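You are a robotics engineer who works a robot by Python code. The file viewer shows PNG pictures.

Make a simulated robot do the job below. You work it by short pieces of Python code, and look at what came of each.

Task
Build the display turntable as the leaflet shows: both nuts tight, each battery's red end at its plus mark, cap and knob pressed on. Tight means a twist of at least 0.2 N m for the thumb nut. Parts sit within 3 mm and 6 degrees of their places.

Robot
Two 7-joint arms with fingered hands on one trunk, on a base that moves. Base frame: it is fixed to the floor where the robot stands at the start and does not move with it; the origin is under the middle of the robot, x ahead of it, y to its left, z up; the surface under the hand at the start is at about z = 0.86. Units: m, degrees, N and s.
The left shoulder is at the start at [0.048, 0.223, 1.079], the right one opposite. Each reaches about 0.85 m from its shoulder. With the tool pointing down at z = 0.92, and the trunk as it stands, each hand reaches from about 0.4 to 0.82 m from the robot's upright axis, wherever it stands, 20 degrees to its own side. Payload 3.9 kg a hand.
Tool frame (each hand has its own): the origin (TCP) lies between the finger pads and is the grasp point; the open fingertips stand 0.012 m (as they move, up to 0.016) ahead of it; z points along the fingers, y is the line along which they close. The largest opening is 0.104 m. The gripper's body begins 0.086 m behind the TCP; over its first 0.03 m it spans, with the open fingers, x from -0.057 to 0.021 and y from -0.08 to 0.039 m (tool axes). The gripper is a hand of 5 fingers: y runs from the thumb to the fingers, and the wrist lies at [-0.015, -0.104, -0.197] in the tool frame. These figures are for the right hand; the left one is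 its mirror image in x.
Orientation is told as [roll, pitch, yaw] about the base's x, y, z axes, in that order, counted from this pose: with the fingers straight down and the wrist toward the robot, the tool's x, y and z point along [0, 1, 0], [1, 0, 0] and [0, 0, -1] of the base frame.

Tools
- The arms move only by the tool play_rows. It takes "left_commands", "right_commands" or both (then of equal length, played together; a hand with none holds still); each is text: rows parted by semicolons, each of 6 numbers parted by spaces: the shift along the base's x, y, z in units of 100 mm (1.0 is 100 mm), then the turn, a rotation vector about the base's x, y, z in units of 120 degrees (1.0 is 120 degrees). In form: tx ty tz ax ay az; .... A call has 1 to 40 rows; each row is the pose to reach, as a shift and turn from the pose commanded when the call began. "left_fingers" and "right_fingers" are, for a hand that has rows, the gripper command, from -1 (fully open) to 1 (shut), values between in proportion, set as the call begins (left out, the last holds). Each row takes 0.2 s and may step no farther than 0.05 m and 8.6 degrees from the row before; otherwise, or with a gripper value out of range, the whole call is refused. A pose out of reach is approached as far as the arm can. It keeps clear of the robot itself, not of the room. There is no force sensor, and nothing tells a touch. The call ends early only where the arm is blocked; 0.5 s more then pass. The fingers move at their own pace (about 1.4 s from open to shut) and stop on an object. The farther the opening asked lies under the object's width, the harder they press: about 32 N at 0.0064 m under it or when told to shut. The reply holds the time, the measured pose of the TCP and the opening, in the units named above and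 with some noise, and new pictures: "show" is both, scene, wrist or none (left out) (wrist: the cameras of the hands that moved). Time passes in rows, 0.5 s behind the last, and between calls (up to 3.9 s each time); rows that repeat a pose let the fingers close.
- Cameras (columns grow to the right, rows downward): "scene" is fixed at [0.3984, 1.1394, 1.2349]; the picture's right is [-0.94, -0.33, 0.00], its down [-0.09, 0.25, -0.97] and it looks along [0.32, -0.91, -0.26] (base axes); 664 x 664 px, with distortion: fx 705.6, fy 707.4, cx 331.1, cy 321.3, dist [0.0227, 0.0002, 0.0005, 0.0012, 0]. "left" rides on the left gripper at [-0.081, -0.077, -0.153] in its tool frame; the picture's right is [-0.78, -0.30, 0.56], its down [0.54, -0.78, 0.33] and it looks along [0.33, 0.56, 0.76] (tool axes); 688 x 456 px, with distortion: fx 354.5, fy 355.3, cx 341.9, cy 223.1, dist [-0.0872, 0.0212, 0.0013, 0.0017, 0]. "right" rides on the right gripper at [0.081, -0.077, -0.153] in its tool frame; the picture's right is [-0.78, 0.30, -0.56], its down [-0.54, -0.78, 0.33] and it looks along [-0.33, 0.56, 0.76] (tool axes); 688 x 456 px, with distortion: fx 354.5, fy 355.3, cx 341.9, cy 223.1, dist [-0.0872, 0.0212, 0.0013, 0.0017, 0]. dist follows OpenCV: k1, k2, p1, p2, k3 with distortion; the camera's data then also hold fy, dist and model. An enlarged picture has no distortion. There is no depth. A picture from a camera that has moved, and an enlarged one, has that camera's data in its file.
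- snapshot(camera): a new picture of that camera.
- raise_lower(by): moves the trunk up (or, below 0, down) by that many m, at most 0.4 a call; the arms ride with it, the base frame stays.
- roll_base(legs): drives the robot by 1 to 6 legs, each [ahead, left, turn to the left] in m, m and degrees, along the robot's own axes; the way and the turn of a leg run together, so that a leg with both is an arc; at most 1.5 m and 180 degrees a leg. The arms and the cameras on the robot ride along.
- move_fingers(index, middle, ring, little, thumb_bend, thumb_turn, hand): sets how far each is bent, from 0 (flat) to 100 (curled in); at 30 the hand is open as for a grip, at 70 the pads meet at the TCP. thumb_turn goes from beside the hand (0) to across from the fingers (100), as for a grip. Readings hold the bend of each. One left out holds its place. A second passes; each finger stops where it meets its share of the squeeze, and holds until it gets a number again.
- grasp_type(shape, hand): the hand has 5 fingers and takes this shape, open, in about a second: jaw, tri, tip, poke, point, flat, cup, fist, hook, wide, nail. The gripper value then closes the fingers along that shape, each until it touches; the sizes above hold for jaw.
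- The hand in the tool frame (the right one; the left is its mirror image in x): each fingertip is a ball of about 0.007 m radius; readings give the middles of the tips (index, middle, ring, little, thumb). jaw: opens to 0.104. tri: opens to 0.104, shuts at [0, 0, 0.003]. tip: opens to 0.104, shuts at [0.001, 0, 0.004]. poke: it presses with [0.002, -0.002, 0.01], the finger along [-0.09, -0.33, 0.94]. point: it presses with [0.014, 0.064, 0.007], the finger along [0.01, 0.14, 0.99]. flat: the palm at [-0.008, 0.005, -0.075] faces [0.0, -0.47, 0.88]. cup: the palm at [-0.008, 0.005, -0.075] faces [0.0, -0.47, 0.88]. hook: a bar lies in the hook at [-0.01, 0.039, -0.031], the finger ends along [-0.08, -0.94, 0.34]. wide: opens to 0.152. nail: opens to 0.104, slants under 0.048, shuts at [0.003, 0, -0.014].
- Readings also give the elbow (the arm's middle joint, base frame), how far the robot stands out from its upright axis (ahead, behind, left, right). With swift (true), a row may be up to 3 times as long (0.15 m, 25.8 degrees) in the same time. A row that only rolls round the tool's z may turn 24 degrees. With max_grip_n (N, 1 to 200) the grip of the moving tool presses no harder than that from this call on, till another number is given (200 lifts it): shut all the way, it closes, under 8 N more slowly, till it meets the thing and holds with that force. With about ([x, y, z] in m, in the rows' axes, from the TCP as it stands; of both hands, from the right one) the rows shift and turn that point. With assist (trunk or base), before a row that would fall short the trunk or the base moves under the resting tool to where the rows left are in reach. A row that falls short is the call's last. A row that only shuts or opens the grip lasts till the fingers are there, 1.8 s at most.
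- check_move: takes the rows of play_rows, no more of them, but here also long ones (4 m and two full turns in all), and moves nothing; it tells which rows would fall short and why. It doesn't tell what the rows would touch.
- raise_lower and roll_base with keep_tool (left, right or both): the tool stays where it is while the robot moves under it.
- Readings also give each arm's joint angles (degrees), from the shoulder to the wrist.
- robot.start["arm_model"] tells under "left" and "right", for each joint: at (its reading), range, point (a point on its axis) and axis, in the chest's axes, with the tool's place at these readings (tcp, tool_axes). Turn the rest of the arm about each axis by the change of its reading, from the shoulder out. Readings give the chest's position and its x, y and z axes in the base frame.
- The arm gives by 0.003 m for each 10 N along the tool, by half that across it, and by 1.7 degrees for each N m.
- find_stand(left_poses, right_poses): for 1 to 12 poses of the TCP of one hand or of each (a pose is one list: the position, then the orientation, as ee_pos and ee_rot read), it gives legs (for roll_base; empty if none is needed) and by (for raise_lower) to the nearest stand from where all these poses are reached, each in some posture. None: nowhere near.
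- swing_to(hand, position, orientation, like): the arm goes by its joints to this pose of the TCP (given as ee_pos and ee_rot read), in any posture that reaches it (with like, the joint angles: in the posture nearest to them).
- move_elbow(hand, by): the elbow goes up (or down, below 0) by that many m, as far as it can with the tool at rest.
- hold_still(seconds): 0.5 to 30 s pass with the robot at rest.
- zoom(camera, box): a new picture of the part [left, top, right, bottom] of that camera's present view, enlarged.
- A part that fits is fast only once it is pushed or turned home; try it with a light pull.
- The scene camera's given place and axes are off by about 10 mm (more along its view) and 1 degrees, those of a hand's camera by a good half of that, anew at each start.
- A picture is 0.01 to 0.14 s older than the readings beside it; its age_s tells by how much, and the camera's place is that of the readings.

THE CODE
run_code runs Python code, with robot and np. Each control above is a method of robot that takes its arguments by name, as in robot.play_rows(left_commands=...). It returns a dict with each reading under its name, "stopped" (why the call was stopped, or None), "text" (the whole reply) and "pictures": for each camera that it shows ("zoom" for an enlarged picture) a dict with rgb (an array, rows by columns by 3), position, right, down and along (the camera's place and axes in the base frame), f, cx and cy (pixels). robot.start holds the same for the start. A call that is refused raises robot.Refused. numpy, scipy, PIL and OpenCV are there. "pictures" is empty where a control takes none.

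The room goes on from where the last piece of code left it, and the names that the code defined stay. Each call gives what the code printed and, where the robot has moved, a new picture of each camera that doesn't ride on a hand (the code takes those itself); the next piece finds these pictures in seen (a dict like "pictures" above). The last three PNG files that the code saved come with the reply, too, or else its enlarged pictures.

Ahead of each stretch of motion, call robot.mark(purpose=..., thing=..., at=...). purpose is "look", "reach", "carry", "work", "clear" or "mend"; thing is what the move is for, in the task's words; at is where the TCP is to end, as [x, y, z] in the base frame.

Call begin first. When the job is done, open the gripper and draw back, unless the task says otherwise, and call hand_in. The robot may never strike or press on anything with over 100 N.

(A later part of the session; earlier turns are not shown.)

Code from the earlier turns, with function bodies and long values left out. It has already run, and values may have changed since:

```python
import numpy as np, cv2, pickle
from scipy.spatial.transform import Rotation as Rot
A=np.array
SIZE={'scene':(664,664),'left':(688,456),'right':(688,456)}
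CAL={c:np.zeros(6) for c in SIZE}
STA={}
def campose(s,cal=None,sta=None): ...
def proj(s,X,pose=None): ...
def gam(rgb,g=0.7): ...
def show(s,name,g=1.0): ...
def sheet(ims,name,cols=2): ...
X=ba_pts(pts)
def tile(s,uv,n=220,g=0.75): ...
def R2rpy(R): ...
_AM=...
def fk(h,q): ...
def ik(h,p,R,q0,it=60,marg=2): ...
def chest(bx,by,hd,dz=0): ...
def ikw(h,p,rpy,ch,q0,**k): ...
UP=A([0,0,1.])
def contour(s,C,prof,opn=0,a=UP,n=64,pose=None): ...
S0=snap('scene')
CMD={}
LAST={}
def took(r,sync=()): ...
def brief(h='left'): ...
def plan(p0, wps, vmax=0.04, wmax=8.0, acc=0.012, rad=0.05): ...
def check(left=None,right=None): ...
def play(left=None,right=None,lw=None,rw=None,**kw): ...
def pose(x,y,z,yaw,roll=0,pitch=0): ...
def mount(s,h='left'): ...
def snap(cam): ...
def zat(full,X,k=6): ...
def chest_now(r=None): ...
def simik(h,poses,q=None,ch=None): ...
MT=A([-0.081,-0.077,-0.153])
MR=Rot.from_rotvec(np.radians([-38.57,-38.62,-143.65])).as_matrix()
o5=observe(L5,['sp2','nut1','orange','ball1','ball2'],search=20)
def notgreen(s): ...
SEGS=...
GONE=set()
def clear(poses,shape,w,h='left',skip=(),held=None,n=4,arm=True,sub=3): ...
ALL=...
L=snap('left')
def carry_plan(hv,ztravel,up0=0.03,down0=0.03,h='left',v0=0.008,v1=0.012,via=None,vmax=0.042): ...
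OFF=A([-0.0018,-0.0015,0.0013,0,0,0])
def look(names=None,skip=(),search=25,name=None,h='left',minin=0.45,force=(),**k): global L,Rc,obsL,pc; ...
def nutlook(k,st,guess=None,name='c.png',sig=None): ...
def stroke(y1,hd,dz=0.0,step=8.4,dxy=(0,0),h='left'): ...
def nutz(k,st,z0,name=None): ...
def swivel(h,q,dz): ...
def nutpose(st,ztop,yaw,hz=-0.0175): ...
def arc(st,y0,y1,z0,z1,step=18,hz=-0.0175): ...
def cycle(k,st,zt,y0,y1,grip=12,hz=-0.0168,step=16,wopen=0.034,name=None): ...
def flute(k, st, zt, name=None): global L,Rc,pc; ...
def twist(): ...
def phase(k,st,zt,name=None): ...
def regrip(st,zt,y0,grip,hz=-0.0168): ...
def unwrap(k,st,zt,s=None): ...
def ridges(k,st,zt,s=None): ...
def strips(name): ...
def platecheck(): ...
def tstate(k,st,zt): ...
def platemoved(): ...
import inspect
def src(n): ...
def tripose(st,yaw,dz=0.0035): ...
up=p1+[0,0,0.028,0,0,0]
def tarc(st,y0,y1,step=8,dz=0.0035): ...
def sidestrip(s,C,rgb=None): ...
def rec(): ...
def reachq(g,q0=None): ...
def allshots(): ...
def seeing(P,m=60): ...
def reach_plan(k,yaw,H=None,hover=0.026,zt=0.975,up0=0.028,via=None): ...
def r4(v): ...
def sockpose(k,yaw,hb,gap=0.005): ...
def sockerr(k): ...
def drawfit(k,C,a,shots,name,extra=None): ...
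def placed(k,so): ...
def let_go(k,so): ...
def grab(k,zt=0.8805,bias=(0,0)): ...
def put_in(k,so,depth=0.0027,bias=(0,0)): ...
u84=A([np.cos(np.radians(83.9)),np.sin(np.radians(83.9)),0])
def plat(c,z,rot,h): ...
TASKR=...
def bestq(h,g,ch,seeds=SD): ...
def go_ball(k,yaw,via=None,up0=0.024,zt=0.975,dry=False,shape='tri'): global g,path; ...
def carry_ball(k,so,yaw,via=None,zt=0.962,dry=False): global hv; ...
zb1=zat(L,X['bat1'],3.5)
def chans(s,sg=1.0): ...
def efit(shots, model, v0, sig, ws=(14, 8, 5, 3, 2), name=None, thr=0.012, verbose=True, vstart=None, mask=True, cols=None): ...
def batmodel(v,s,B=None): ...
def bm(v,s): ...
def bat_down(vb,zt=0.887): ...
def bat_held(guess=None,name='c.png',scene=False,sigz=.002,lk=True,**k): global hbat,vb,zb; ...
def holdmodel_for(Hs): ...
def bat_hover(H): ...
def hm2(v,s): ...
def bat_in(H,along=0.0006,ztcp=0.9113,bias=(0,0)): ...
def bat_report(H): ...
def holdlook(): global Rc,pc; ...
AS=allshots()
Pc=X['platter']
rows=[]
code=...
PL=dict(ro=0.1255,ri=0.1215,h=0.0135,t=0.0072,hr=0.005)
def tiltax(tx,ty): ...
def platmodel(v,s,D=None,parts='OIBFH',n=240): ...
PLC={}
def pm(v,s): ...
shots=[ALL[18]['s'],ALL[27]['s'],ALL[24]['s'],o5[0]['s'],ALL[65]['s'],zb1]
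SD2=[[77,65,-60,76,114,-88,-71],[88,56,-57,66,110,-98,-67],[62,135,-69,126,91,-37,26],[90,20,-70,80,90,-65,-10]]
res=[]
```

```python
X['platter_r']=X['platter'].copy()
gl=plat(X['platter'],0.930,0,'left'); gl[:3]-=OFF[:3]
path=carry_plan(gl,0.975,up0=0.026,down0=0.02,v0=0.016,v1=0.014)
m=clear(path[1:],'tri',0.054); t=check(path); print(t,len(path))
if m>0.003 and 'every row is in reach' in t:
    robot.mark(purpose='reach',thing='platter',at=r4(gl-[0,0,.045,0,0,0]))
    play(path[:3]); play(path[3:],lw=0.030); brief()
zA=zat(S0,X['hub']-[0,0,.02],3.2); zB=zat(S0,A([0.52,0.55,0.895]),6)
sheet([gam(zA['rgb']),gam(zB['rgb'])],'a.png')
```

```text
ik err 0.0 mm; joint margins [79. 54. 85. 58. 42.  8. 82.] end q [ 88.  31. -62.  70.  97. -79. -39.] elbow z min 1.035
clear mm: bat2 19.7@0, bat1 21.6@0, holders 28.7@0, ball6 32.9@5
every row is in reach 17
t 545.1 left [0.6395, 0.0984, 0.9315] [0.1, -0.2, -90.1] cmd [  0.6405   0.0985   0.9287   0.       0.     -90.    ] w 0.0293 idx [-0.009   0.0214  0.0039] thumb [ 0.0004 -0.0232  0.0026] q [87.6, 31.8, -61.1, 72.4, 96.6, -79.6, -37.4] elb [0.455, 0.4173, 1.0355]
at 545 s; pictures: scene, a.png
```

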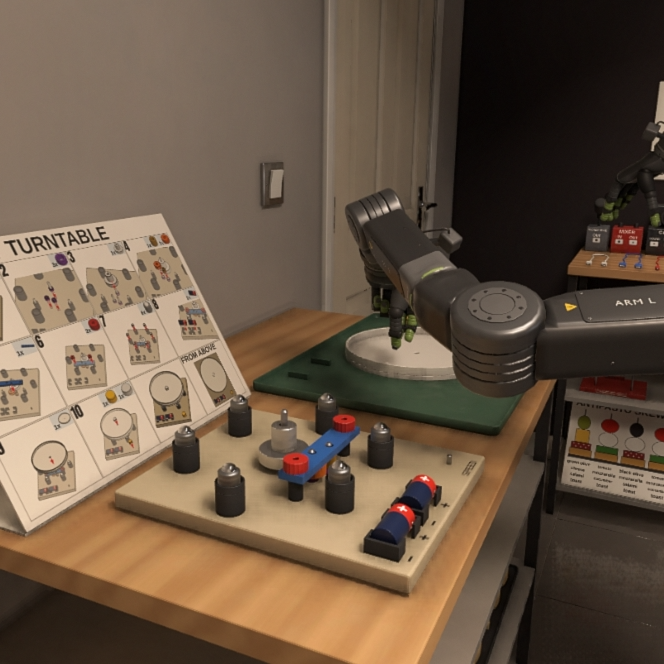

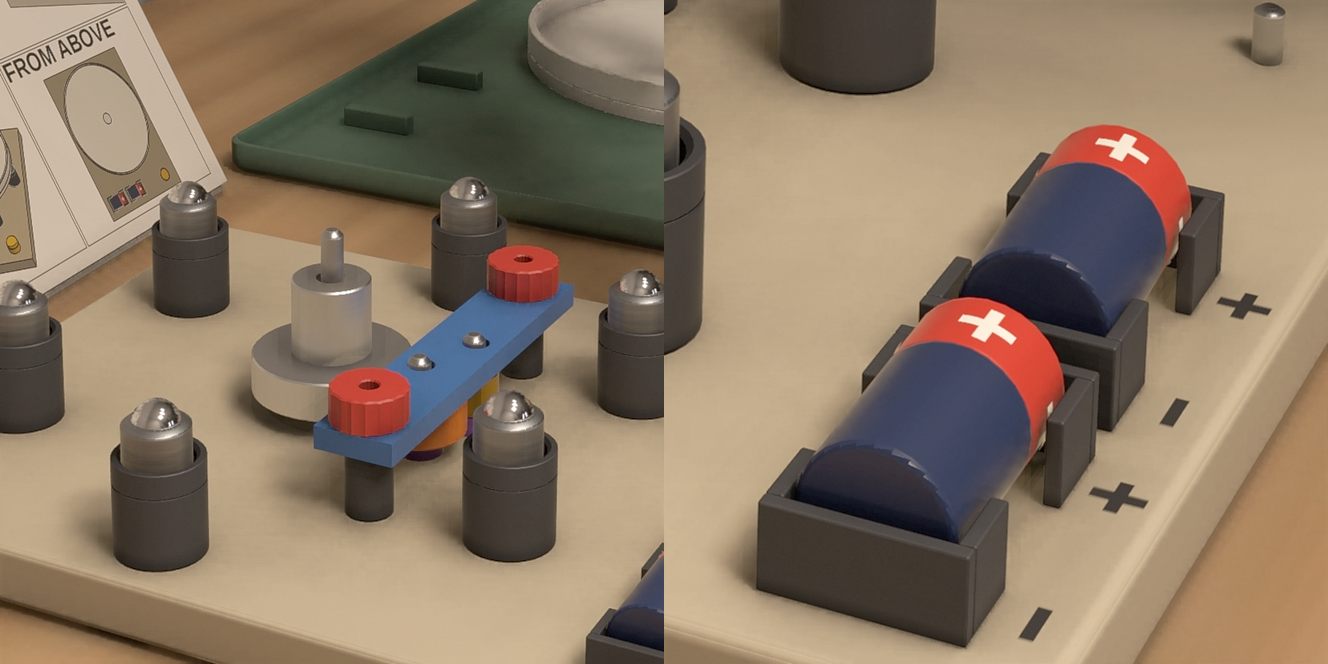

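```python
ims=[]
for so in ('so_fl','so_fr','so_l','so_r','so_ln','so_rn'):
    zq=zat(S0,X[so],6); q=up(tile(zq,proj(zq,X[so]+[0,0,.005]),200),2); I=gam(q['rgb']).copy()
    for r_,z_ in ((10.88,0.9229),(14.44,0.9126)):
        for p in contour(q,np.r_[X[so][:2],z_],[(r_,0)],0,UP,n=40)[0]: cv2.circle(I,tuple(np.round(p*16).astype(int)),13,(0,255,255),-1,cv2.LINE_AA,4)
    p=proj(q,np.r_[X[so][:2],0.9307]); cv2.drawMarker(I,tuple(np.round(p).astype(int)),(255,0,0),cv2.MARKER_CROSS,14); ims.append(I)
sheet(ims,'a.png',3); print(platemoved())
look(); show(L,'b.png',0.7)
```

```text
plate [('so_fl', array([ 0.1, -0.2]), 0.6), ('so_l', array([ 0.2, -0.4]), 0.65), ('so_fr', array([-0., -0.]), 0.67)]
False
left inliers {'knob': 1.0}
  sta mm [ 0.2 -0.   0.4] deg [-0.08 -0.04  0.03]
TCP [0.6395 0.0982 0.931 ] [  0.24  -0.09 -90.01] off [-1.  -0.3  2.3]
at 545 s; pictures: a.png, b.png
```

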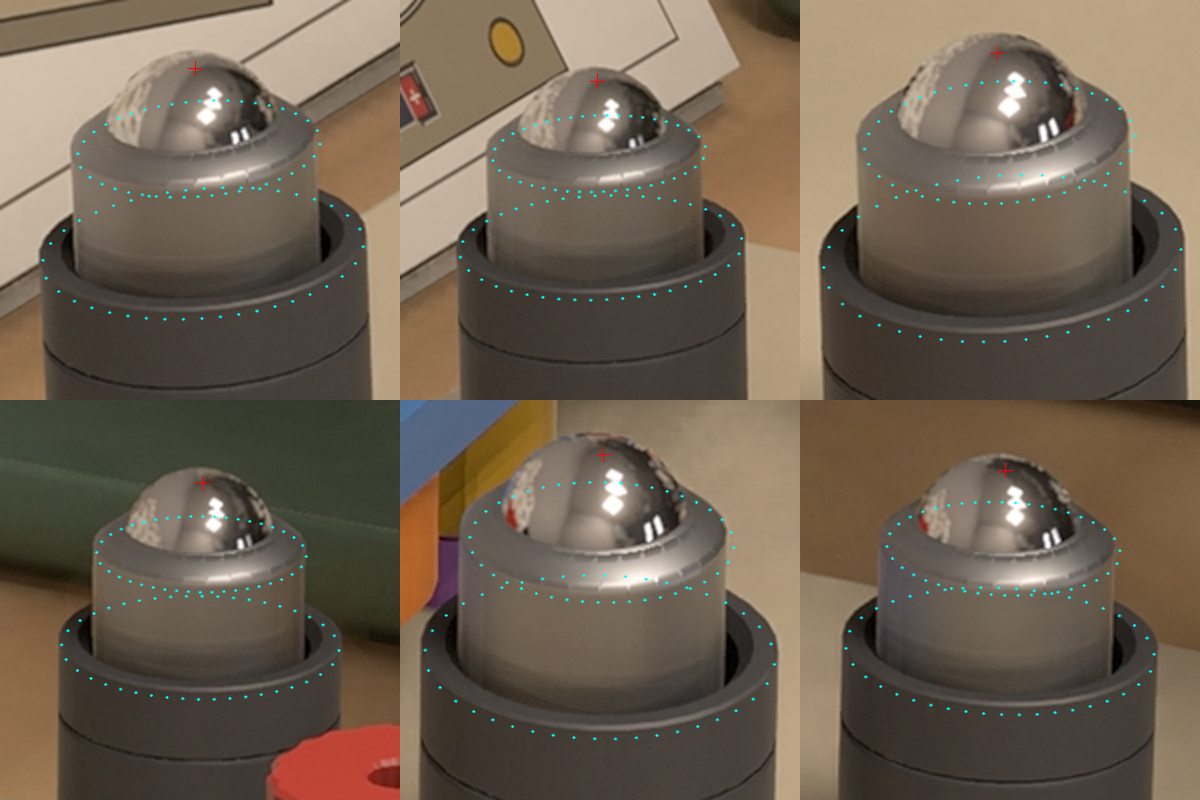

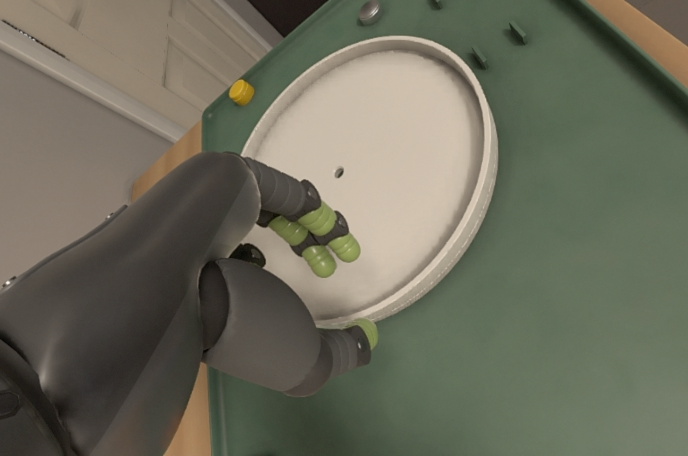

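```python
r=took(robot.roll_base(legs=[[0.085,0.1345,18.3]],keep_tool='left'),sync=('right',))
print(r['text'][:1500]); print(CMD)
```

```text
time_s: 549.5
left_ee_pos: [0.6362, 0.1007, 0.9321]
left_ee_rot: [0.0, -0.5, -90.0]
left_gripper_width: 0.0293
left_shape: tri
left_bend: [58.0, 58.0, 95.0, 96.0, 58.0, 100.0]
left_fingertips: [[-0.009, 0.0214, 0.0039], [0.0091, 0.0219, 0.0036], [0.025, -0.0071, -0.0541], [0.0365, -0.0084, -0.061], [0.0004, -0.0232, 0.0026]]
left_joint angles: [91.1, -5.7, -67.3, 62.2, 90.6, -74.0, -28.8]
left_elbow: [0.4952, 0.4548, 1.0483]
right_ee_pos: [0.5581, -0.2005, 1.08]
right_ee_rot: [0.3, 0.2, -22.0]
right_gripper_width: 0.1035
right_shape: jaw
right_bend: [30.0, 30.0, 30.0, 30.0, 30.0, 97.0]
right_fingertips: [[0.0066, 0.0577, 0.0025], [-0.0106, 0.0591, 0.0031], [-0.0284, 0.0593, 0.0005], [-0.0431, 0.057, -0.0192], [0.0007, -0.0596, 0.0016]]
right_joint angles: [111.3, 86.8, -63.6, 108.9, -102.9, 100.9, -139.7]
right_elbow: [0.2402, -0.2804, 1.0948]
trunk travel left (down, up): [-0.198, 0.194]
robot x, y, heading: [0.1277, 0.2658, 3.2]
stands out: [0.568, 0.415, 0.28, 0.615]
chest position: [0.1425, 0.2623, 1.0809]
chest axes: [[0.9895, 0.0503, -0.1356], [-0.0504, 0.9987, 0.0027], [0.1355, 0.0041, 0.9908]]
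{'left': array([  0.6405,   0.0985,   0.9287,   0.    ,   0.    , -90.    ]), 'right': array([  0.5581,  -0.2005,   1.08  ,   0.3   ,   0.2   , -22.    ])}
at 549 s; pictures: scene
```

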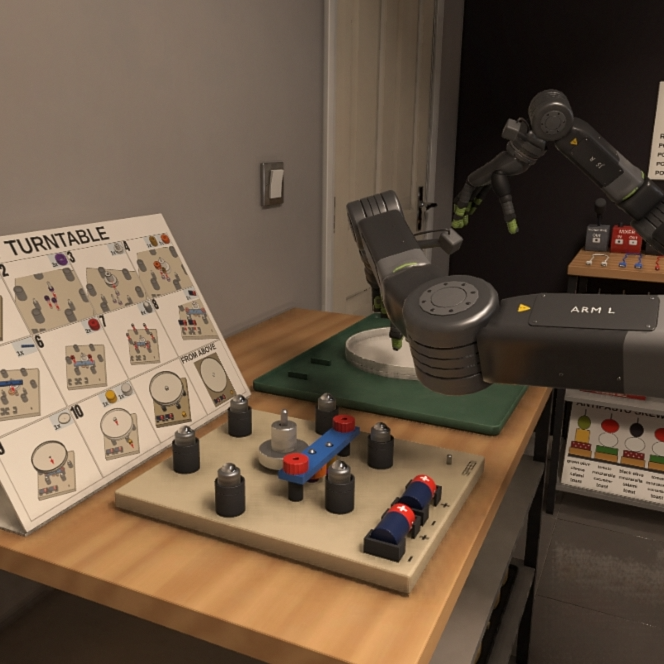

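```python
gr=plat(X['platter'],0.965,0,'right'); ch=chest_now()
for seed in ([77,65,-60,76,114,-88,-71],[88,70,-72,76,114,-80,-71]):
    q,e,pts=ikw('right',gr[:3],gr[3:],ch,A(seed,float),it=40,marg=0); print(np.round(q),e,np.round(pts[3],3),len(pts))
qr=q
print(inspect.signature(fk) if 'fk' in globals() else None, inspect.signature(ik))
q0=A(LAST['right_joint angles'],float)
try:
    for t in np.linspace(0,1,9):
        o=fk('right',q0+(qr-q0)*t); p=ch[0]+ch[1]@o[0]; print(round(t,2),np.round(p,3))
except Exception as e: print('fk',e)
# whole carry in my arm model from that posture
cc=[X['platter'][:2]+(X['pin0'][:2]-X['platter'][:2])*t for t in np.linspace(0,1,16)]
for h,qq in (('right',qr),('left',None)):
    P=[plat(c,0.975,10*t,h) for c,t in zip(cc,np.linspace(0,1,16))]; o=simik(h,[plat(X['platter'],z,0,h) for z in (0.94,0.91,0.885,0.91,0.94)]+P+[plat(X['pin0'],.945,10,h)],q=qq)
    Q=A([q for q,e,pts in o]); m=_AM[h]['rng']; print(h,'err',round(max(e for q,e,pts in o)*1000,1),np.round(np.minimum(Q-m[:,0],m[:,1]-Q).min(0)),'elbow zmin',round(min(pts[3][2] for q,e,pts in o),3),np.round(Q[-1]),np.round(o[-1][2][3],3))
```

```text
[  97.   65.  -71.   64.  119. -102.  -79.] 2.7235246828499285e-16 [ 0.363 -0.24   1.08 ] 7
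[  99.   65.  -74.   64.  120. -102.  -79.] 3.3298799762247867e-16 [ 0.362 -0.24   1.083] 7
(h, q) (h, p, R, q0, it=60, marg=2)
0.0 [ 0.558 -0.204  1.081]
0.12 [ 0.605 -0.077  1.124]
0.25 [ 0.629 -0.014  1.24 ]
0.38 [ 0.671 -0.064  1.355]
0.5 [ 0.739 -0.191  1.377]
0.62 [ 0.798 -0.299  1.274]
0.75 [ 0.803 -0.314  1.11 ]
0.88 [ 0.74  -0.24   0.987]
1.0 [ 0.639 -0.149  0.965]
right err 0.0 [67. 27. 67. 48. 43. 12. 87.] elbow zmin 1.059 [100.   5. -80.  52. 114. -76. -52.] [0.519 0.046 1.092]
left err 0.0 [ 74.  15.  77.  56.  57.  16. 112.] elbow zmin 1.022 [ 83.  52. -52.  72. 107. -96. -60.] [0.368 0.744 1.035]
at 549 s; pictures: none, as the robot has not moved
```

```python
q2=qr*[1,1,1,1,1,-1,1]+[0,0,0,0,-180,0,180]; print(np.round(q2))
for t in np.linspace(0,1,9):
    o=fk('right',q0+(q2-q0)*t); p=ch[0]+ch[1]@o[0]; print(round(t,2),np.round(p,3))
for k in ('cap','knob','pin0','kpin'):
    for y in (40,60,80,100):
        g=np.r_[TASKR[k][:5],y]; q,e,pts=ikw('right',g[:3],g[3:],ch,q2,it=60,marg=0); print(k,y,np.round(q),'err %.1f elbz %.2f'%(e*1000,pts[3][2]))
```

```text
[ 99.  65. -74.  64. -60. 102. 101.]
0.0 [ 0.558 -0.204  1.081]
0.12 [ 0.583 -0.18   1.073]
0.25 [ 0.611 -0.167  1.067]
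0.38 [ 0.637 -0.164  1.058]
0.5 [ 0.656 -0.168  1.042]
0.62 [ 0.665 -0.173  1.02 ]
0.75 [ 0.662 -0.174  0.996]
0.88 [ 0.651 -0.166  0.976]
1.0 [ 0.639 -0.149  0.965]
cap 40 [ 57. 102. -60. 107. -61.  48. 138.] err 0.0 elbz 1.12
cap 60 [ 68.  96. -66.  98. -55.  64. 117.] err 0.0 elbz 1.09
cap 80 [ 74.  89. -69.  90. -54.  80. 100.] err 0.0 elbz 1.07
cap 100 [ 84.  82. -77.  83. -55.  93.  84.] err 0.0 elbz 1.06
knob 40 [ 91.  67. -79.  56. -66.  70. 126.] err 0.0 elbz 1.06
knob 60 [ 95.  57. -81.  35. -60.  85. 100.] err 0.0 elbz 1.07
knob 80 [ 98.  40. -75.   2. -71. 106.  70.] err 15.5 elbz 1.08
knob 100 [100.  38. -76.   2. -77. 115.  54.] err 41.6 elbz 1.09
pin0 40 [  71.  -23.  -26.   66. -164.   94.  172.] err 70.7 elbz 0.96
pin0 60 [  88.  -11.  -56.   60. -122.   78.  172.] err 45.3 elbz 1.03
pin0 80 [109.  -8. -98.  50. -61.  56. 156.] err 0.0 elbz 1.14
pin0 100 [104. -17. -86.  27. -60.  74. 125.] err 0.0 elbz 1.11
kpin 40 [  39.  -23.  -42.  117. -164.  115.  172.] err 114.1 elbz 0.83
kpin 60 [  41.  -23.  -36.  113. -164.  115.  172.] err 19.0 elbz 0.84
kpin 80 [  51.  -13.  -39.  108. -139.  109.  172.] err 1.6 elbz 0.86
kpin 100 [ 125.    7. -116.  100.  -46.   31.  151.] err 0.0 elbz 1.22
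at 549 s; pictures: none, as the robot has not moved
```

```python
def lin(a,b,n=14): return [A(a)+(A(b)-A(a))*t for t in np.linspace(0,1,n)]
seq=[('pick',plat(X['platter'],.885,0,'right')),('up',plat(X['platter'],.975,0,'right')),('over',plat(X['pin0'],.975,10,'right')),('place',plat(X['pin0'],.945,10,'right')),
 ('cap',pose(.54,-.179,.86,70)),('pin0',pose(.6735,.481,.94,85)),('knob',pose(.7156,-.2353,.88,50)),('kpin',pose(.502,.409,.90,110))]
for nm,qq in (('fam2',q2),('fam1',qr)):
    cur=gr; q=qq; print(nm)
    for k,g in seq:
        o=simik('right',lin(cur,g),q=q); Q=A([x[0] for x in o]); m=_AM['right']['rng']; mg=np.minimum(Q-m[:,0],m[:,1]-Q).min(0); q=Q[-1]; cur=g
        print('  ',k,np.round(q),'err %.1f'%(max(x[1] for x in o)*1000),'min margin %.0f J%d'%(mg.min(),mg.argmin()+1),'elbow',np.round(o[-1][2][3],2))
```

```text
fam2
   pick [ 90.  67. -76.  67. -59.  93.  95.] err 0.0 min margin 13 J6 elbow [ 0.35 -0.25  1.06]
   up [100.  65. -73.  64. -60. 103. 101.] err 0.0 min margin 12 J6 elbow [ 0.36 -0.24  1.09]
   over [103.   4. -79.  50. -65.  79. 129.] err 0.0 min margin 12 J6 elbow [0.52 0.05 1.11]
   place [100.   5. -80.  52. -66.  76. 128.] err 0.0 min margin 27 J2 elbow [0.52 0.05 1.09]
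   cap [ 84.  92. -80.  94. -55.  73. 108.] err 0.0 min margin 28 J2 elbow [ 0.22 -0.29  1.08]
   pin0 [100. -10. -80.  46. -78.  66. 151.] err 0.0 min margin 8 J7 elbow [0.51 0.13 1.09]
   knob [ 90.  63. -74.  47. -65.  78. 114.] err 0.0 min margin 10 J7 elbow [ 0.37 -0.23  1.06]
   kpin [ 94.  10. -82.  95. -78.  64. 155.] err 0.0 min margin 16 J7 elbow [0.52 0.02 1.06]
fam1
   pick [ 90.  67. -76.  67. 121. -93. -85.] err 0.0 min margin 13 J6 elbow [ 0.35 -0.25  1.06]
   up [ 100.   64.  -73.   64.  120. -103.  -79.] err 0.0 min margin 12 J6 elbow [ 0.36 -0.24  1.09]
   over [103.   4. -79.  50. 115. -79. -51.] err 0.0 min margin 12 J6 elbow [0.52 0.05 1.11]
   place [100.   5. -80.  52. 114. -76. -52.] err 0.0 min margin 27 J2 elbow [0.52 0.05 1.09]
   cap [ 84.  92. -80.  94. 125. -73. -72.] err 0.0 min margin 28 J2 elbow [ 0.22 -0.29  1.08]
   pin0 [100. -10. -80.  46. 102. -66. -29.] err 0.0 min margin 13 J2 elbow [0.51 0.13 1.09]
   knob [ 90.  63. -74.  47. 115. -78. -66.] err 0.0 min margin 13 J2 elbow [ 0.37 -0.23  1.06]
   kpin [ 94.  10. -82.  95. 102. -64. -25.] err 0.0 min margin 33 J2 elbow [0.52 0.02 1.06]
at 549 s; pictures: none, as the robot has not moved
```

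```python
robot.mark(purpose='reach',thing='platter',at=r4(plat(X['platter'],0.885,0,'right')))
took(robot.grasp_type(shape='tri',hand='right'))
gr=plat(X['platter'],0.955,0,'right')
r=took(robot.swing_to(hand='right',position=r4(gr),orientation=[0,0,90],like=[float(x) for x in np.round(q2,1)])); CMD['right']=gr.copy()
print(r['text'][:200]); brief('right'); brief('left')
MTR={'left':(MT,MR),'right':(MT*[-1,1,1],np.diag([-1,1,1])@MR@np.diag([-1,1,1]))}
def camtool(s):
    mt,mr=MTR[s['cam']]; R=s['R']@mr.T; p=s['pos']-R@mt; d=STA.get(s['sta'],np.zeros(6)); Q=Rot.from_rotvec(d[3:]).as_matrix()
    return s['pos']+d[:3]+Q@(p-s['pos']), Q@R
Rr=snap('right'); print(camtool(Rr)[0],R2rpy(camtool(Rr)[1]),CAL)
Ll=snap('left'); sheet([gam(Ll['rgb']),gam(Rr['rgb'])],'a.png')
```

```text
time_s: 556.3
left_ee_pos: [0.6362, 0.1006, 0.9323]
left_ee_rot: [0.0, -0.5, -90.0]
left_gripper_width: 0.0293
left_shape: tri
left_bend: [58.0, 58.0, 95.0, 96.0, 58.0, 100.0]
left_fingertips: [[-0.00
t 556.3 right [0.6389, -0.1488, 0.9546] [0.2, -0.1, 89.7] cmd [ 0.6387 -0.149   0.955   0.      0.     90.    ] w 0.1019 idx [0.0088 0.0579 0.0033] thumb [ 0.     -0.0599  0.0026] q [92.8, 65.1, -67.4, 65.1, -61.9, 101.7, 100.6] elb [0.3555, -0.2385, 1.0757]
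t 556.3 left [0.6362, 0.1006, 0.9323] [0.0, -0.5, -90.0] cmd [  0.6405   0.0985   0.9287   0.       0.     -90.    ] w 0.0293 idx [-0.009   0.0214  0.0039] thumb [ 0.0004 -0.0232  0.0026] q [90.5, -5.7, -67.6, 62.1, 90.5, -73.7, -29.1] elb [0.4897, 0.4533, 1.0469]
[ 0.6381 -0.1492  0.9543] [-0.023  -0.0983 89.8023] {'scene': array([ 0.0101, -0.001 , -0.0129,  0.0067, -0.0039, -0.0147]), 'left': array([-0.0024, -0.0023,  0.0049, -0.0066,  0.0059,  0.0078]), 'right': array([-0.0005,  0.001 ,  0.0053, -0.004 , -0.0007,  0.0081])}
at 556 s; pictures: scene, a.png
```

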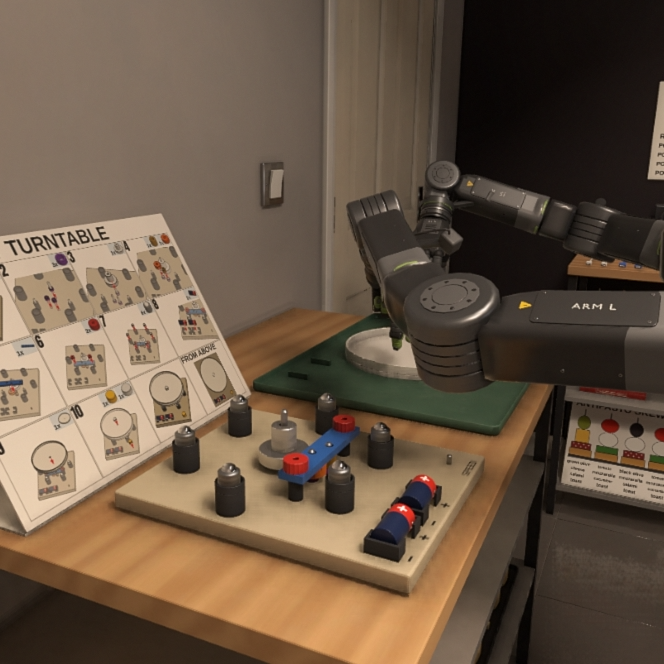

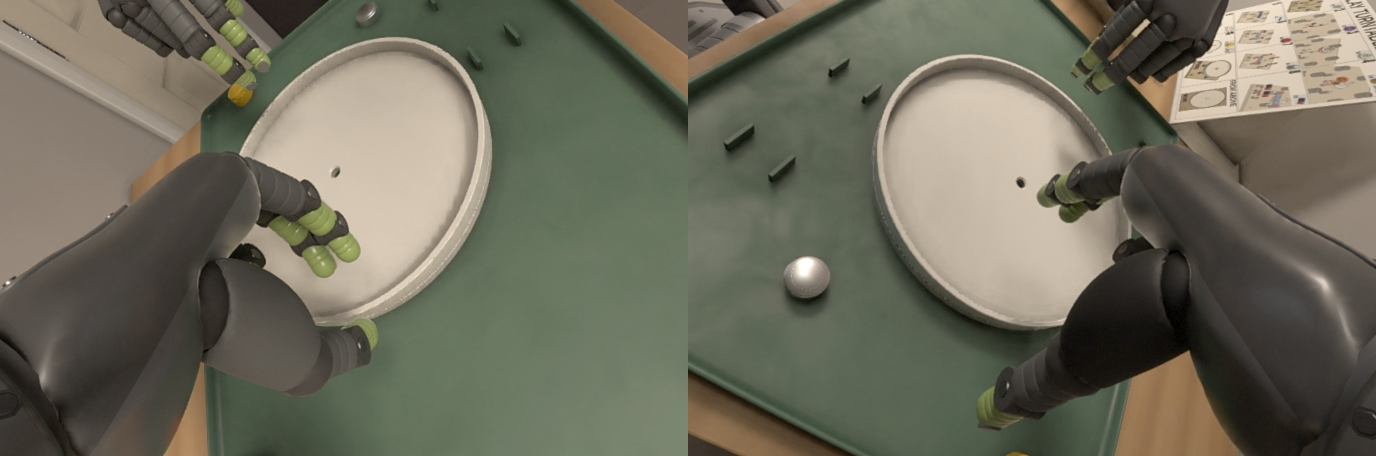

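```python
def handmask(s):
    I=cv2.GaussianBlur(s['rgb'].astype(np.float32),(0,0),1.5); return notgreen(s)
def platshots(full,c):
    th=np.radians(np.arange(0,360,4)); P=c+np.c_[0.126*np.cos(th),0.126*np.sin(th),0*th+0.004]; uv=proj(full,P); W,H=SIZE[full['cam']]
    lo=np.maximum(uv.min(0)-14,0); hi=np.minimum(uv.max(0)+14,[W,H]); out=[]
    k=2.2; w,h=W/k,H/k; nx=int(np.ceil((hi[0]-lo[0])/w)); ny=int(np.ceil((hi[1]-lo[1])/h))
    for x in (np.linspace(lo[0]+w/2,hi[0]-w/2,nx) if nx>1 else [(lo[0]+hi[0])/2]):
        for y in (np.linspace(lo[1]+h/2,hi[1]-h/2,ny) if ny>1 else [(lo[1]+hi[1])/2]): out.append(zat(full,(x,y),k))
    return out
def platfit(shots,c,tilt=(0,0),st=0.2,name=None,sc=.004,ws=(14,8,5,3,2)):
    PLC.clear()
    with np.errstate(all='ignore'): return efit(shots,platmodel,[*c,*tilt],[sc,sc,sc,st,st],ws=ws,name=name,cols=2)
PS={}; TRUE={}
for h,full in (('left',Ll),('right',Rr)):
    PS[h]=platshots(full,X['platter']); v=platfit(PS[h],X['platter'],name='a.png' if h=='left' else 'b.png')
    p,R=camtool(full); TRUE[h]=p-(v[:3]-X['platter']); print(h,'platter seen off by',np.round((v[:3]-X['platter'])*1000,1),'TCP',TRUE[h],'off vs cmd',np.round((TRUE[h]-CMD[h][:3])*1000,1))
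```

```text
fit [ 0.6378 -0.027   0.8708 -0.04    0.0375] sd [0.0001 0.0002 0.0003 0.0952 0.1009] inl 0.37
left platter seen off by [-0.9 -1.  -1.3] TCP [0.6368 0.1026 0.9316] off vs cmd [-3.7  4.1  2.9]
fit [ 0.6401 -0.0245  0.8715 -0.0127 -0.0794] sd [0.0001 0.0002 0.0003 0.096  0.1017] inl 0.36
right platter seen off by [ 1.4  1.5 -0.6] TCP [ 0.6367 -0.1508  0.9549] off vs cmd [-2.  -1.8 -0.1]
at 556 s; pictures: a.png, b.png
```

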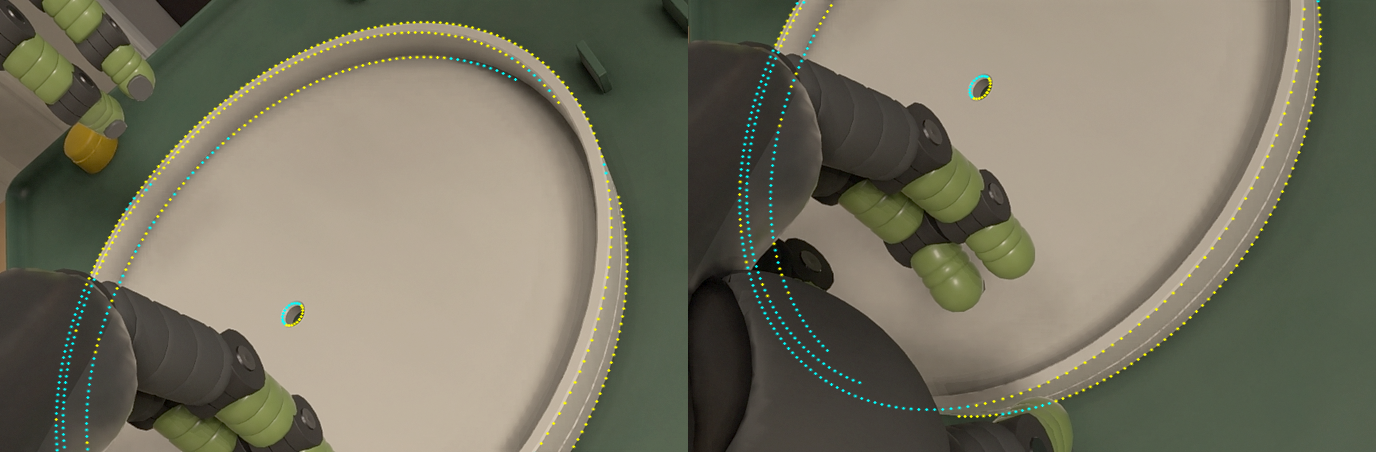

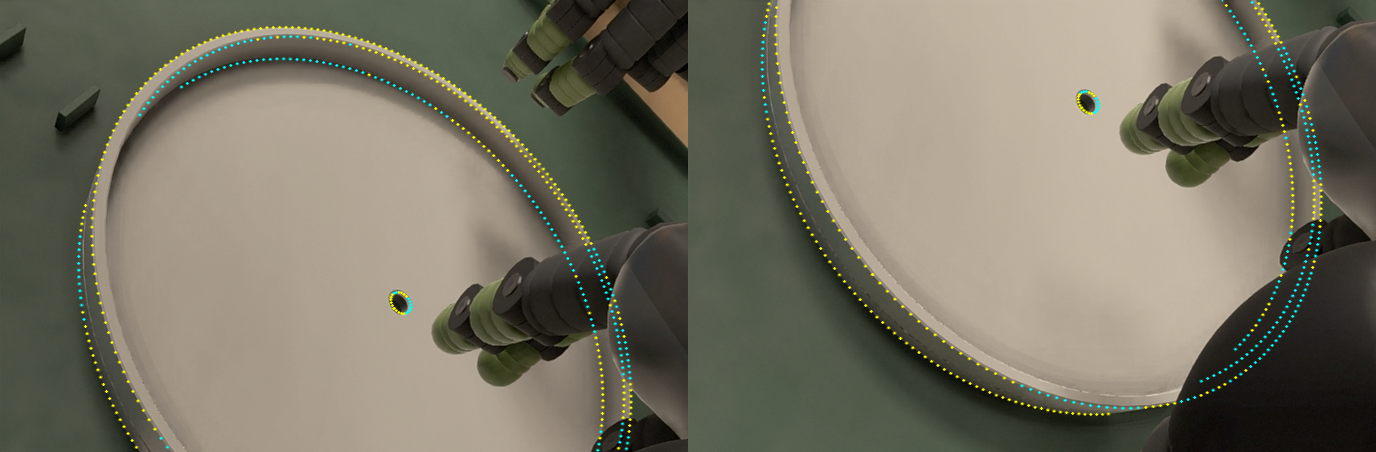

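```python
def both_to(zt,v=0.014,lw=None,rw=None,true=None,**kw):
    P={}
    for h in ('left','right'):
        g=plat(X['platter'],zt,0,h); c=CMD[h].copy(); d=np.r_[g[:3]-TRUE[h],0,0,0]; print(h,'move',np.round(d[:3]*1000,1))
        P[h]=plan(c,[(c+d*[1,1,.5,0,0,0],v,0.006),(c+d,v)],acc=0.006)
    n=max(len(p) for p in P.values())
    for h in P:
        p=np.r_[[CMD[h]],P[h]]; t=np.arange(1,n+1)/n*(len(p)-1); P[h]=np.stack([np.interp(t,np.arange(len(p)),p[:,k]) for k in range(6)],1)
    print(check(P['left'],P['right']),n); play(P['left'],P['right'],lw=lw,rw=rw,**kw)
def both_look(c=None,names=('a.png','b.png'),upd=True,st=0.2,tilt=(0,0)):
    global FULL,VP
    c=X['platter'] if c is None else c; FULL={}; VP={}
    for h,nm in zip(('left','right'),names):
        full=snap(h); FULL[h]=full; PS[h]=platshots(full,c); v=platfit(PS[h],c,name=nm,st=st,tilt=tilt); VP[h]=v; p,R=camtool(full)
        print(h,'platter in tool mm',np.round(R.T@(v[:3]-p)*1000,1),'tilt',np.round(v[3:],2))
        if upd: TRUE[h]=p-(v[:3]-c); print('   TCP',TRUE[h],'off vs cmd',np.round((TRUE[h]-CMD[h][:3])*1000,1))
both_to(0.903,lw=0.026,rw=0.026); brief('left'); brief('right'); print(LAST['right_fingertips']); both_look()
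```

```text
left move [  1.9  -5.6 -28.6]
right move [  2.    1.8 -51.9]
every row is in reach 6
t 558.0 left [0.6386, 0.0948, 0.9025] [0.0, -0.5, -90.0] cmd [  0.6424   0.0929   0.9001   0.       0.     -90.    ] w 0.0257 idx [-0.0087  0.0198  0.004 ] thumb [ 0.0007 -0.0199  0.0033] q [94.2, -4.7, -78.8, 61.4, 99.7, -65.3, -30.6] elb [0.4954, 0.4584, 1.0633]
t 558.0 right [0.6394, -0.1475, 0.903] [0.1, -0.1, 89.7] cmd [ 0.6407 -0.1472  0.9031  0.      0.     90.    ] w 0.0252 idx [0.0089 0.0171 0.0035] thumb [ 0.0001 -0.0191  0.0029] q [89.7, 66.7, -72.3, 67.0, -59.9, 95.1, 96.9] elb [0.353, -0.2404, 1.0623]
[[0.0089, 0.0171, 0.0035], [-0.0089, 0.0187, 0.0036], [-0.0252, -0.0067, -0.0559], [-0.036, -0.0083, -0.0618], [0.0001, -0.0191, 0.0029]]
fit [ 0.638  -0.0271  0.87   -0.0113  0.0654] sd [0.0001 0.0002 0.0003 0.0878 0.0946] inl 0.32
left platter in tool mm [  0.6 122.9  32.1] tilt [-0.01  0.07]
   TCP [0.6385 0.097  0.9037] off vs cmd [-3.9  4.1  3.7]
fit [ 0.6401 -0.0247  0.8722  0.0217 -0.1158] sd [0.0001 0.0002 0.0002 0.0883 0.0932] inl 0.28
right platter in tool mm [ -0.3 122.2  32.5] tilt [ 0.02 -0.12]
   TCP [ 0.638  -0.1482  0.9045] off vs cmd [-2.6 -0.9  1.5]
at 558 s; pictures: scene, a.png, b.png
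```

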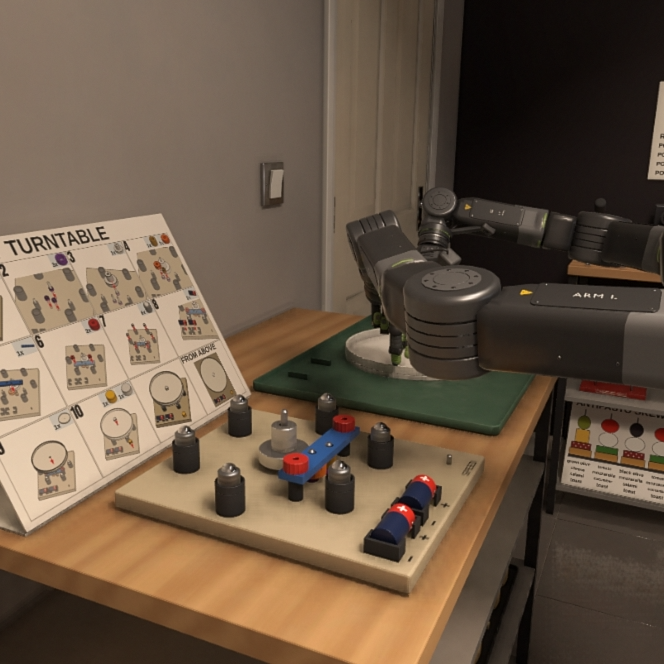

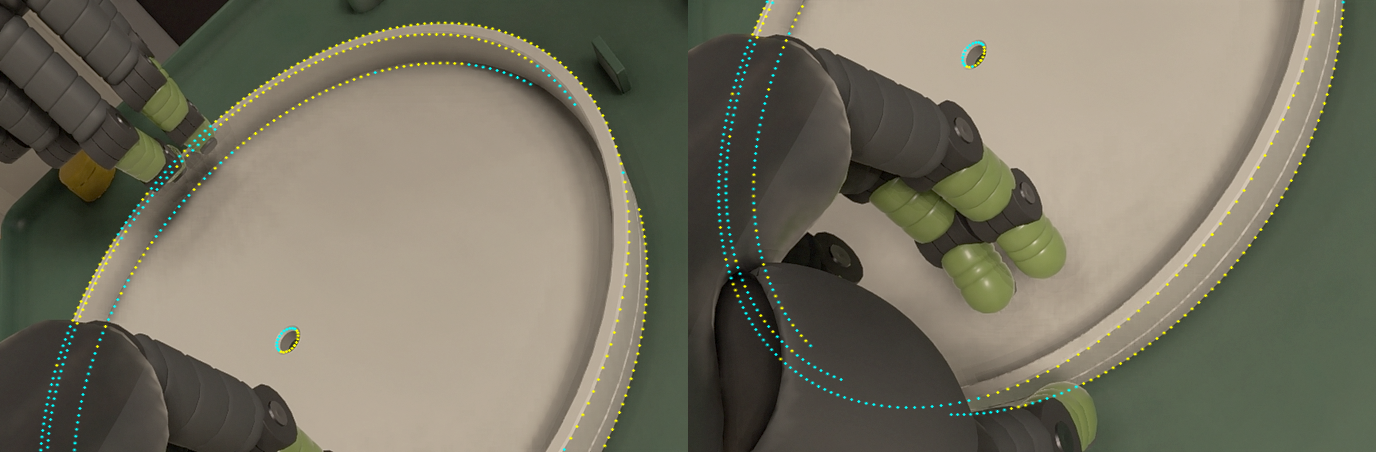

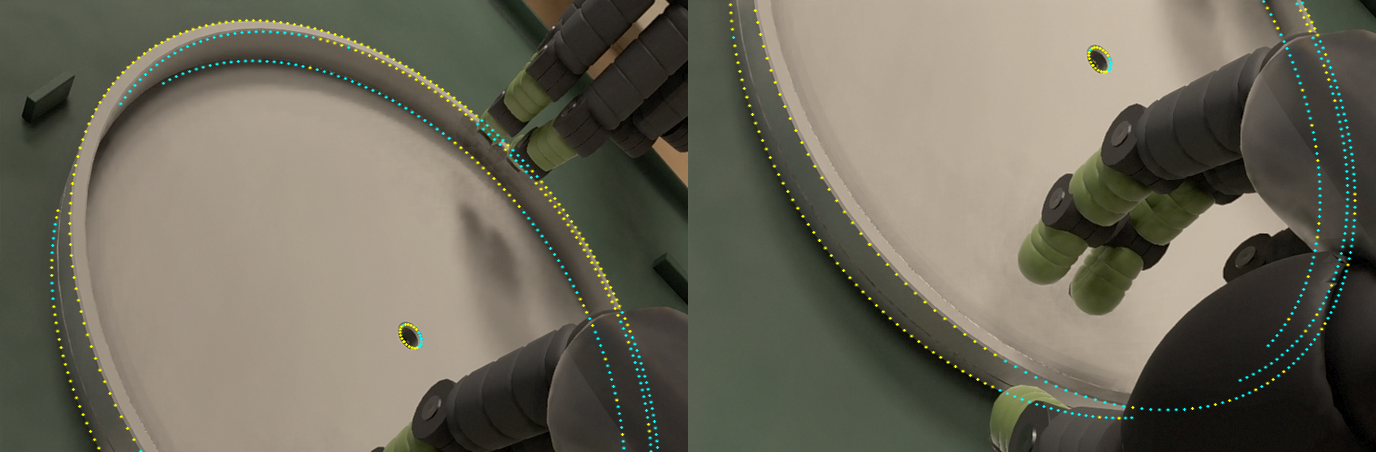

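```python
both_to(0.8852,v=0.007); brief('left'); brief('right')
play([CMD['left']],[CMD['right']],lw=0,rw=0,max_grip_n=12); brief('left'); brief('right'); print(LAST['left_fingertips'],LAST['right_fingertips'])
both_look(names=(None,None))
def pinchpics(name='a.png'):
    ims=[]
    for h in ('left','right'):
        p,R=camtool(FULL[h]); o='right' if h=='left' else 'left'; po=camtool(FULL[o])[0]
        ims+=[gam(zat(FULL[h],p+R@A([0,0,.004]),5)['rgb']),gam(zat(FULL[h],po,6)['rgb'])]
    sheet(ims,name); return ims
P0=pinchpics()
```

```text
left move [  0.2   0.  -18.5]
right move [  0.7  -0.8 -19.3]
every row is in reach 4
t 559.3 left [0.6389, 0.0956, 0.8846] [0.0, -0.5, -90.0] cmd [  0.6426   0.0929   0.8815   0.       0.     -90.    ] w 0.0257 idx [-0.0087  0.0198  0.004 ] thumb [ 0.0007 -0.0199  0.0033] q [94.5, -4.3, -82.9, 61.6, 102.3, -62.0, -31.5] elb [0.4949, 0.4605, 1.0624]
t 559.3 right [0.6416, -0.1485, 0.8847] [0.1, -0.1, 89.7] cmd [ 0.6413 -0.1481  0.8837  0.      0.     90.    ] w 0.0262 idx [0.0086 0.0204 0.0038] thumb [ 0.     -0.0211  0.0034] q [87.7, 66.6, -72.6, 66.6, -59.9, 93.3, 95.1] elb [0.3537, -0.2401, 1.0586]
t 560.8 left [0.6381, 0.0958, 0.8839] [0.0, -0.5, -90.0] cmd [  0.6426   0.0929   0.8815   0.       0.     -90.    ] w 0.0003 idx [-0.008   0.0044  0.0041] thumb [-0.0002 -0.0087  0.004 ] q [94.5, -4.4, -82.9, 61.4, 102.3, -61.9, -31.6] elb [0.4949, 0.4605, 1.0624]
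t 560.8 right [0.6406, -0.1478, 0.8843] [0.2, -0.2, 89.7] cmd [ 0.6413 -0.1481  0.8837  0.      0.     90.    ] w 0.0 idx [0.009  0.0057 0.0044] thumb [ 0.0005 -0.0086  0.0036] q [87.7, 66.6, -72.6, 66.6, -59.8, 93.4, 95.2] elb [0.3537, -0.2401, 1.0586]
[[-0.008, 0.0044, 0.0041], [0.0091, 0.0061, 0.0041], [0.0252, -0.0074, -0.0563], [0.0361, -0.0083, -0.0627], [-0.0002, -0.0087, 0.004]] [[0.009, 0.0057, 0.0044], [-0.0077, 0.006, 0.0031], [-0.0247, -0.0069, -0.056], [-0.0357, -0.0077, -0.0619], [0.0005, -0.0086, 0.0036]]
fit [ 0.6393 -0.0272  0.8719 -0.0581  0.0911] sd [0.0001 0.0002 0.0002 0.063  0.0581] inl 0.30
left platter in tool mm [  0.5 121.7  12.8] tilt [-0.06  0.09]
   TCP [0.6386 0.0958 0.8841] off vs cmd [-4.   2.8  2.6]
fit [ 0.6403 -0.0254  0.8721  0.0282 -0.1048] sd [0.0001 0.0002 0.0002 0.0667 0.0631] inl 0.27
right platter in tool mm [  0.9 123.   13.2] tilt [ 0.03 -0.1 ]
   TCP [ 0.6391 -0.1491  0.885 ] off vs cmd [-2.2 -1.   1.3]
at 561 s; pictures: scene, a.png
```

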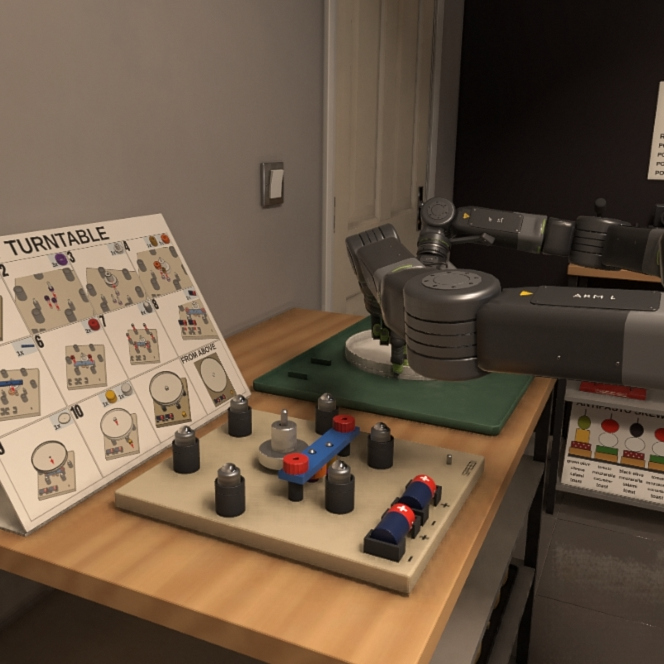

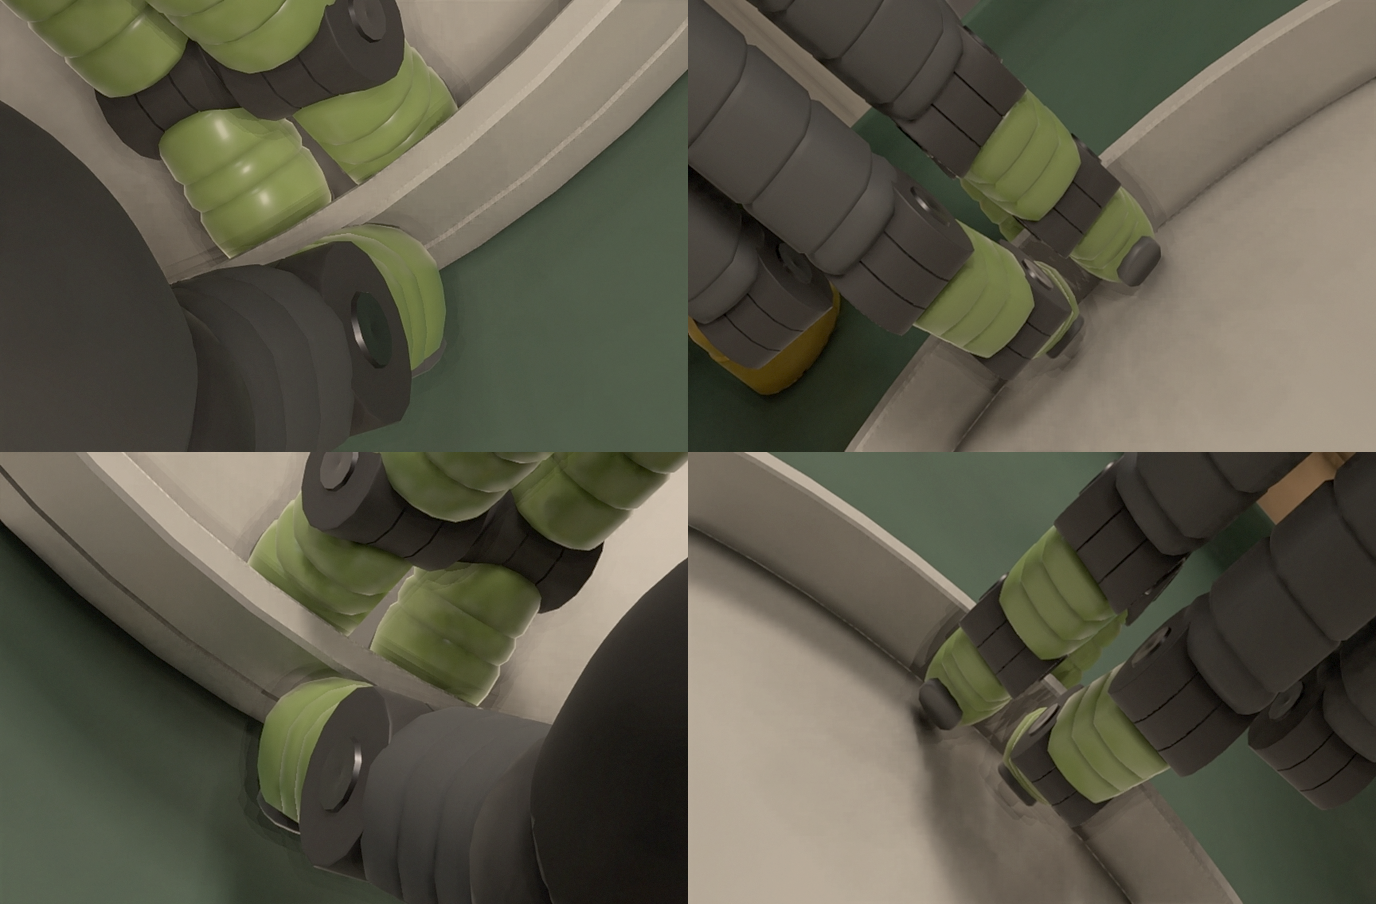

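```python
robot.mark(purpose='carry',thing='platter',at=r4(plat(X['pin0'],0.951,10,'left')))
PC=X['platter'].copy()
def both_shift(rows,**kw):
    rows=A(rows,float); play(CMD['left']+np.c_[rows,np.zeros((len(rows),3))],CMD['right']+np.c_[rows,np.zeros((len(rows),3))],**kw)
both_shift([[0,0,.002],[0,0,.005],[0,0,.008],[0,0,.010]]); brief('left'); brief('right')
both_look(c=PC+[0,0,.009],names=(None,None),upd=False,st=1.5); P1=pinchpics()
```

```text
t 562.2 left [0.6392, 0.0946, 0.8918] [-0.1, -0.5, -90.0] cmd [  0.6426   0.0929   0.8915   0.       0.     -90.    ] w 0.0 idx [-0.0076  0.0053  0.0048] thumb [-0.0003 -0.0087  0.0014] q [97.0, -4.1, -85.8, 61.6, 106.2, -60.5, -31.9] elb [0.4946, 0.4608, 1.0741]
t 562.2 right [0.6411, -0.148, 0.8923] [0.2, -0.2, 90.0] cmd [ 0.6413 -0.1481  0.8937  0.      0.     90.    ] w 0.0 idx [0.0084 0.0052 0.0041] thumb [-0.0007 -0.0077  0.0029] q [88.3, 66.5, -72.4, 66.7, -59.9, 94.1, 95.9] elb [0.3518, -0.24, 1.0568]
fit [ 0.6388 -0.0273  0.8793 -1.3052 -0.0616] sd [0.0001 0.0002 0.0002 0.0642 0.0648] inl 0.31
left platter in tool mm [  0.8 122.1  13.2] tilt [-1.31 -0.06]
fit [ 0.6403 -0.025   0.8784 -1.2417 -0.212 ] sd [0.0001 0.0002 0.0002 0.069  0.0639] inl 0.27
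right platter in tool mm [  0.2 122.7  12.7] tilt [-1.24 -0.21]
at 562 s; pictures: scene, a.png
```

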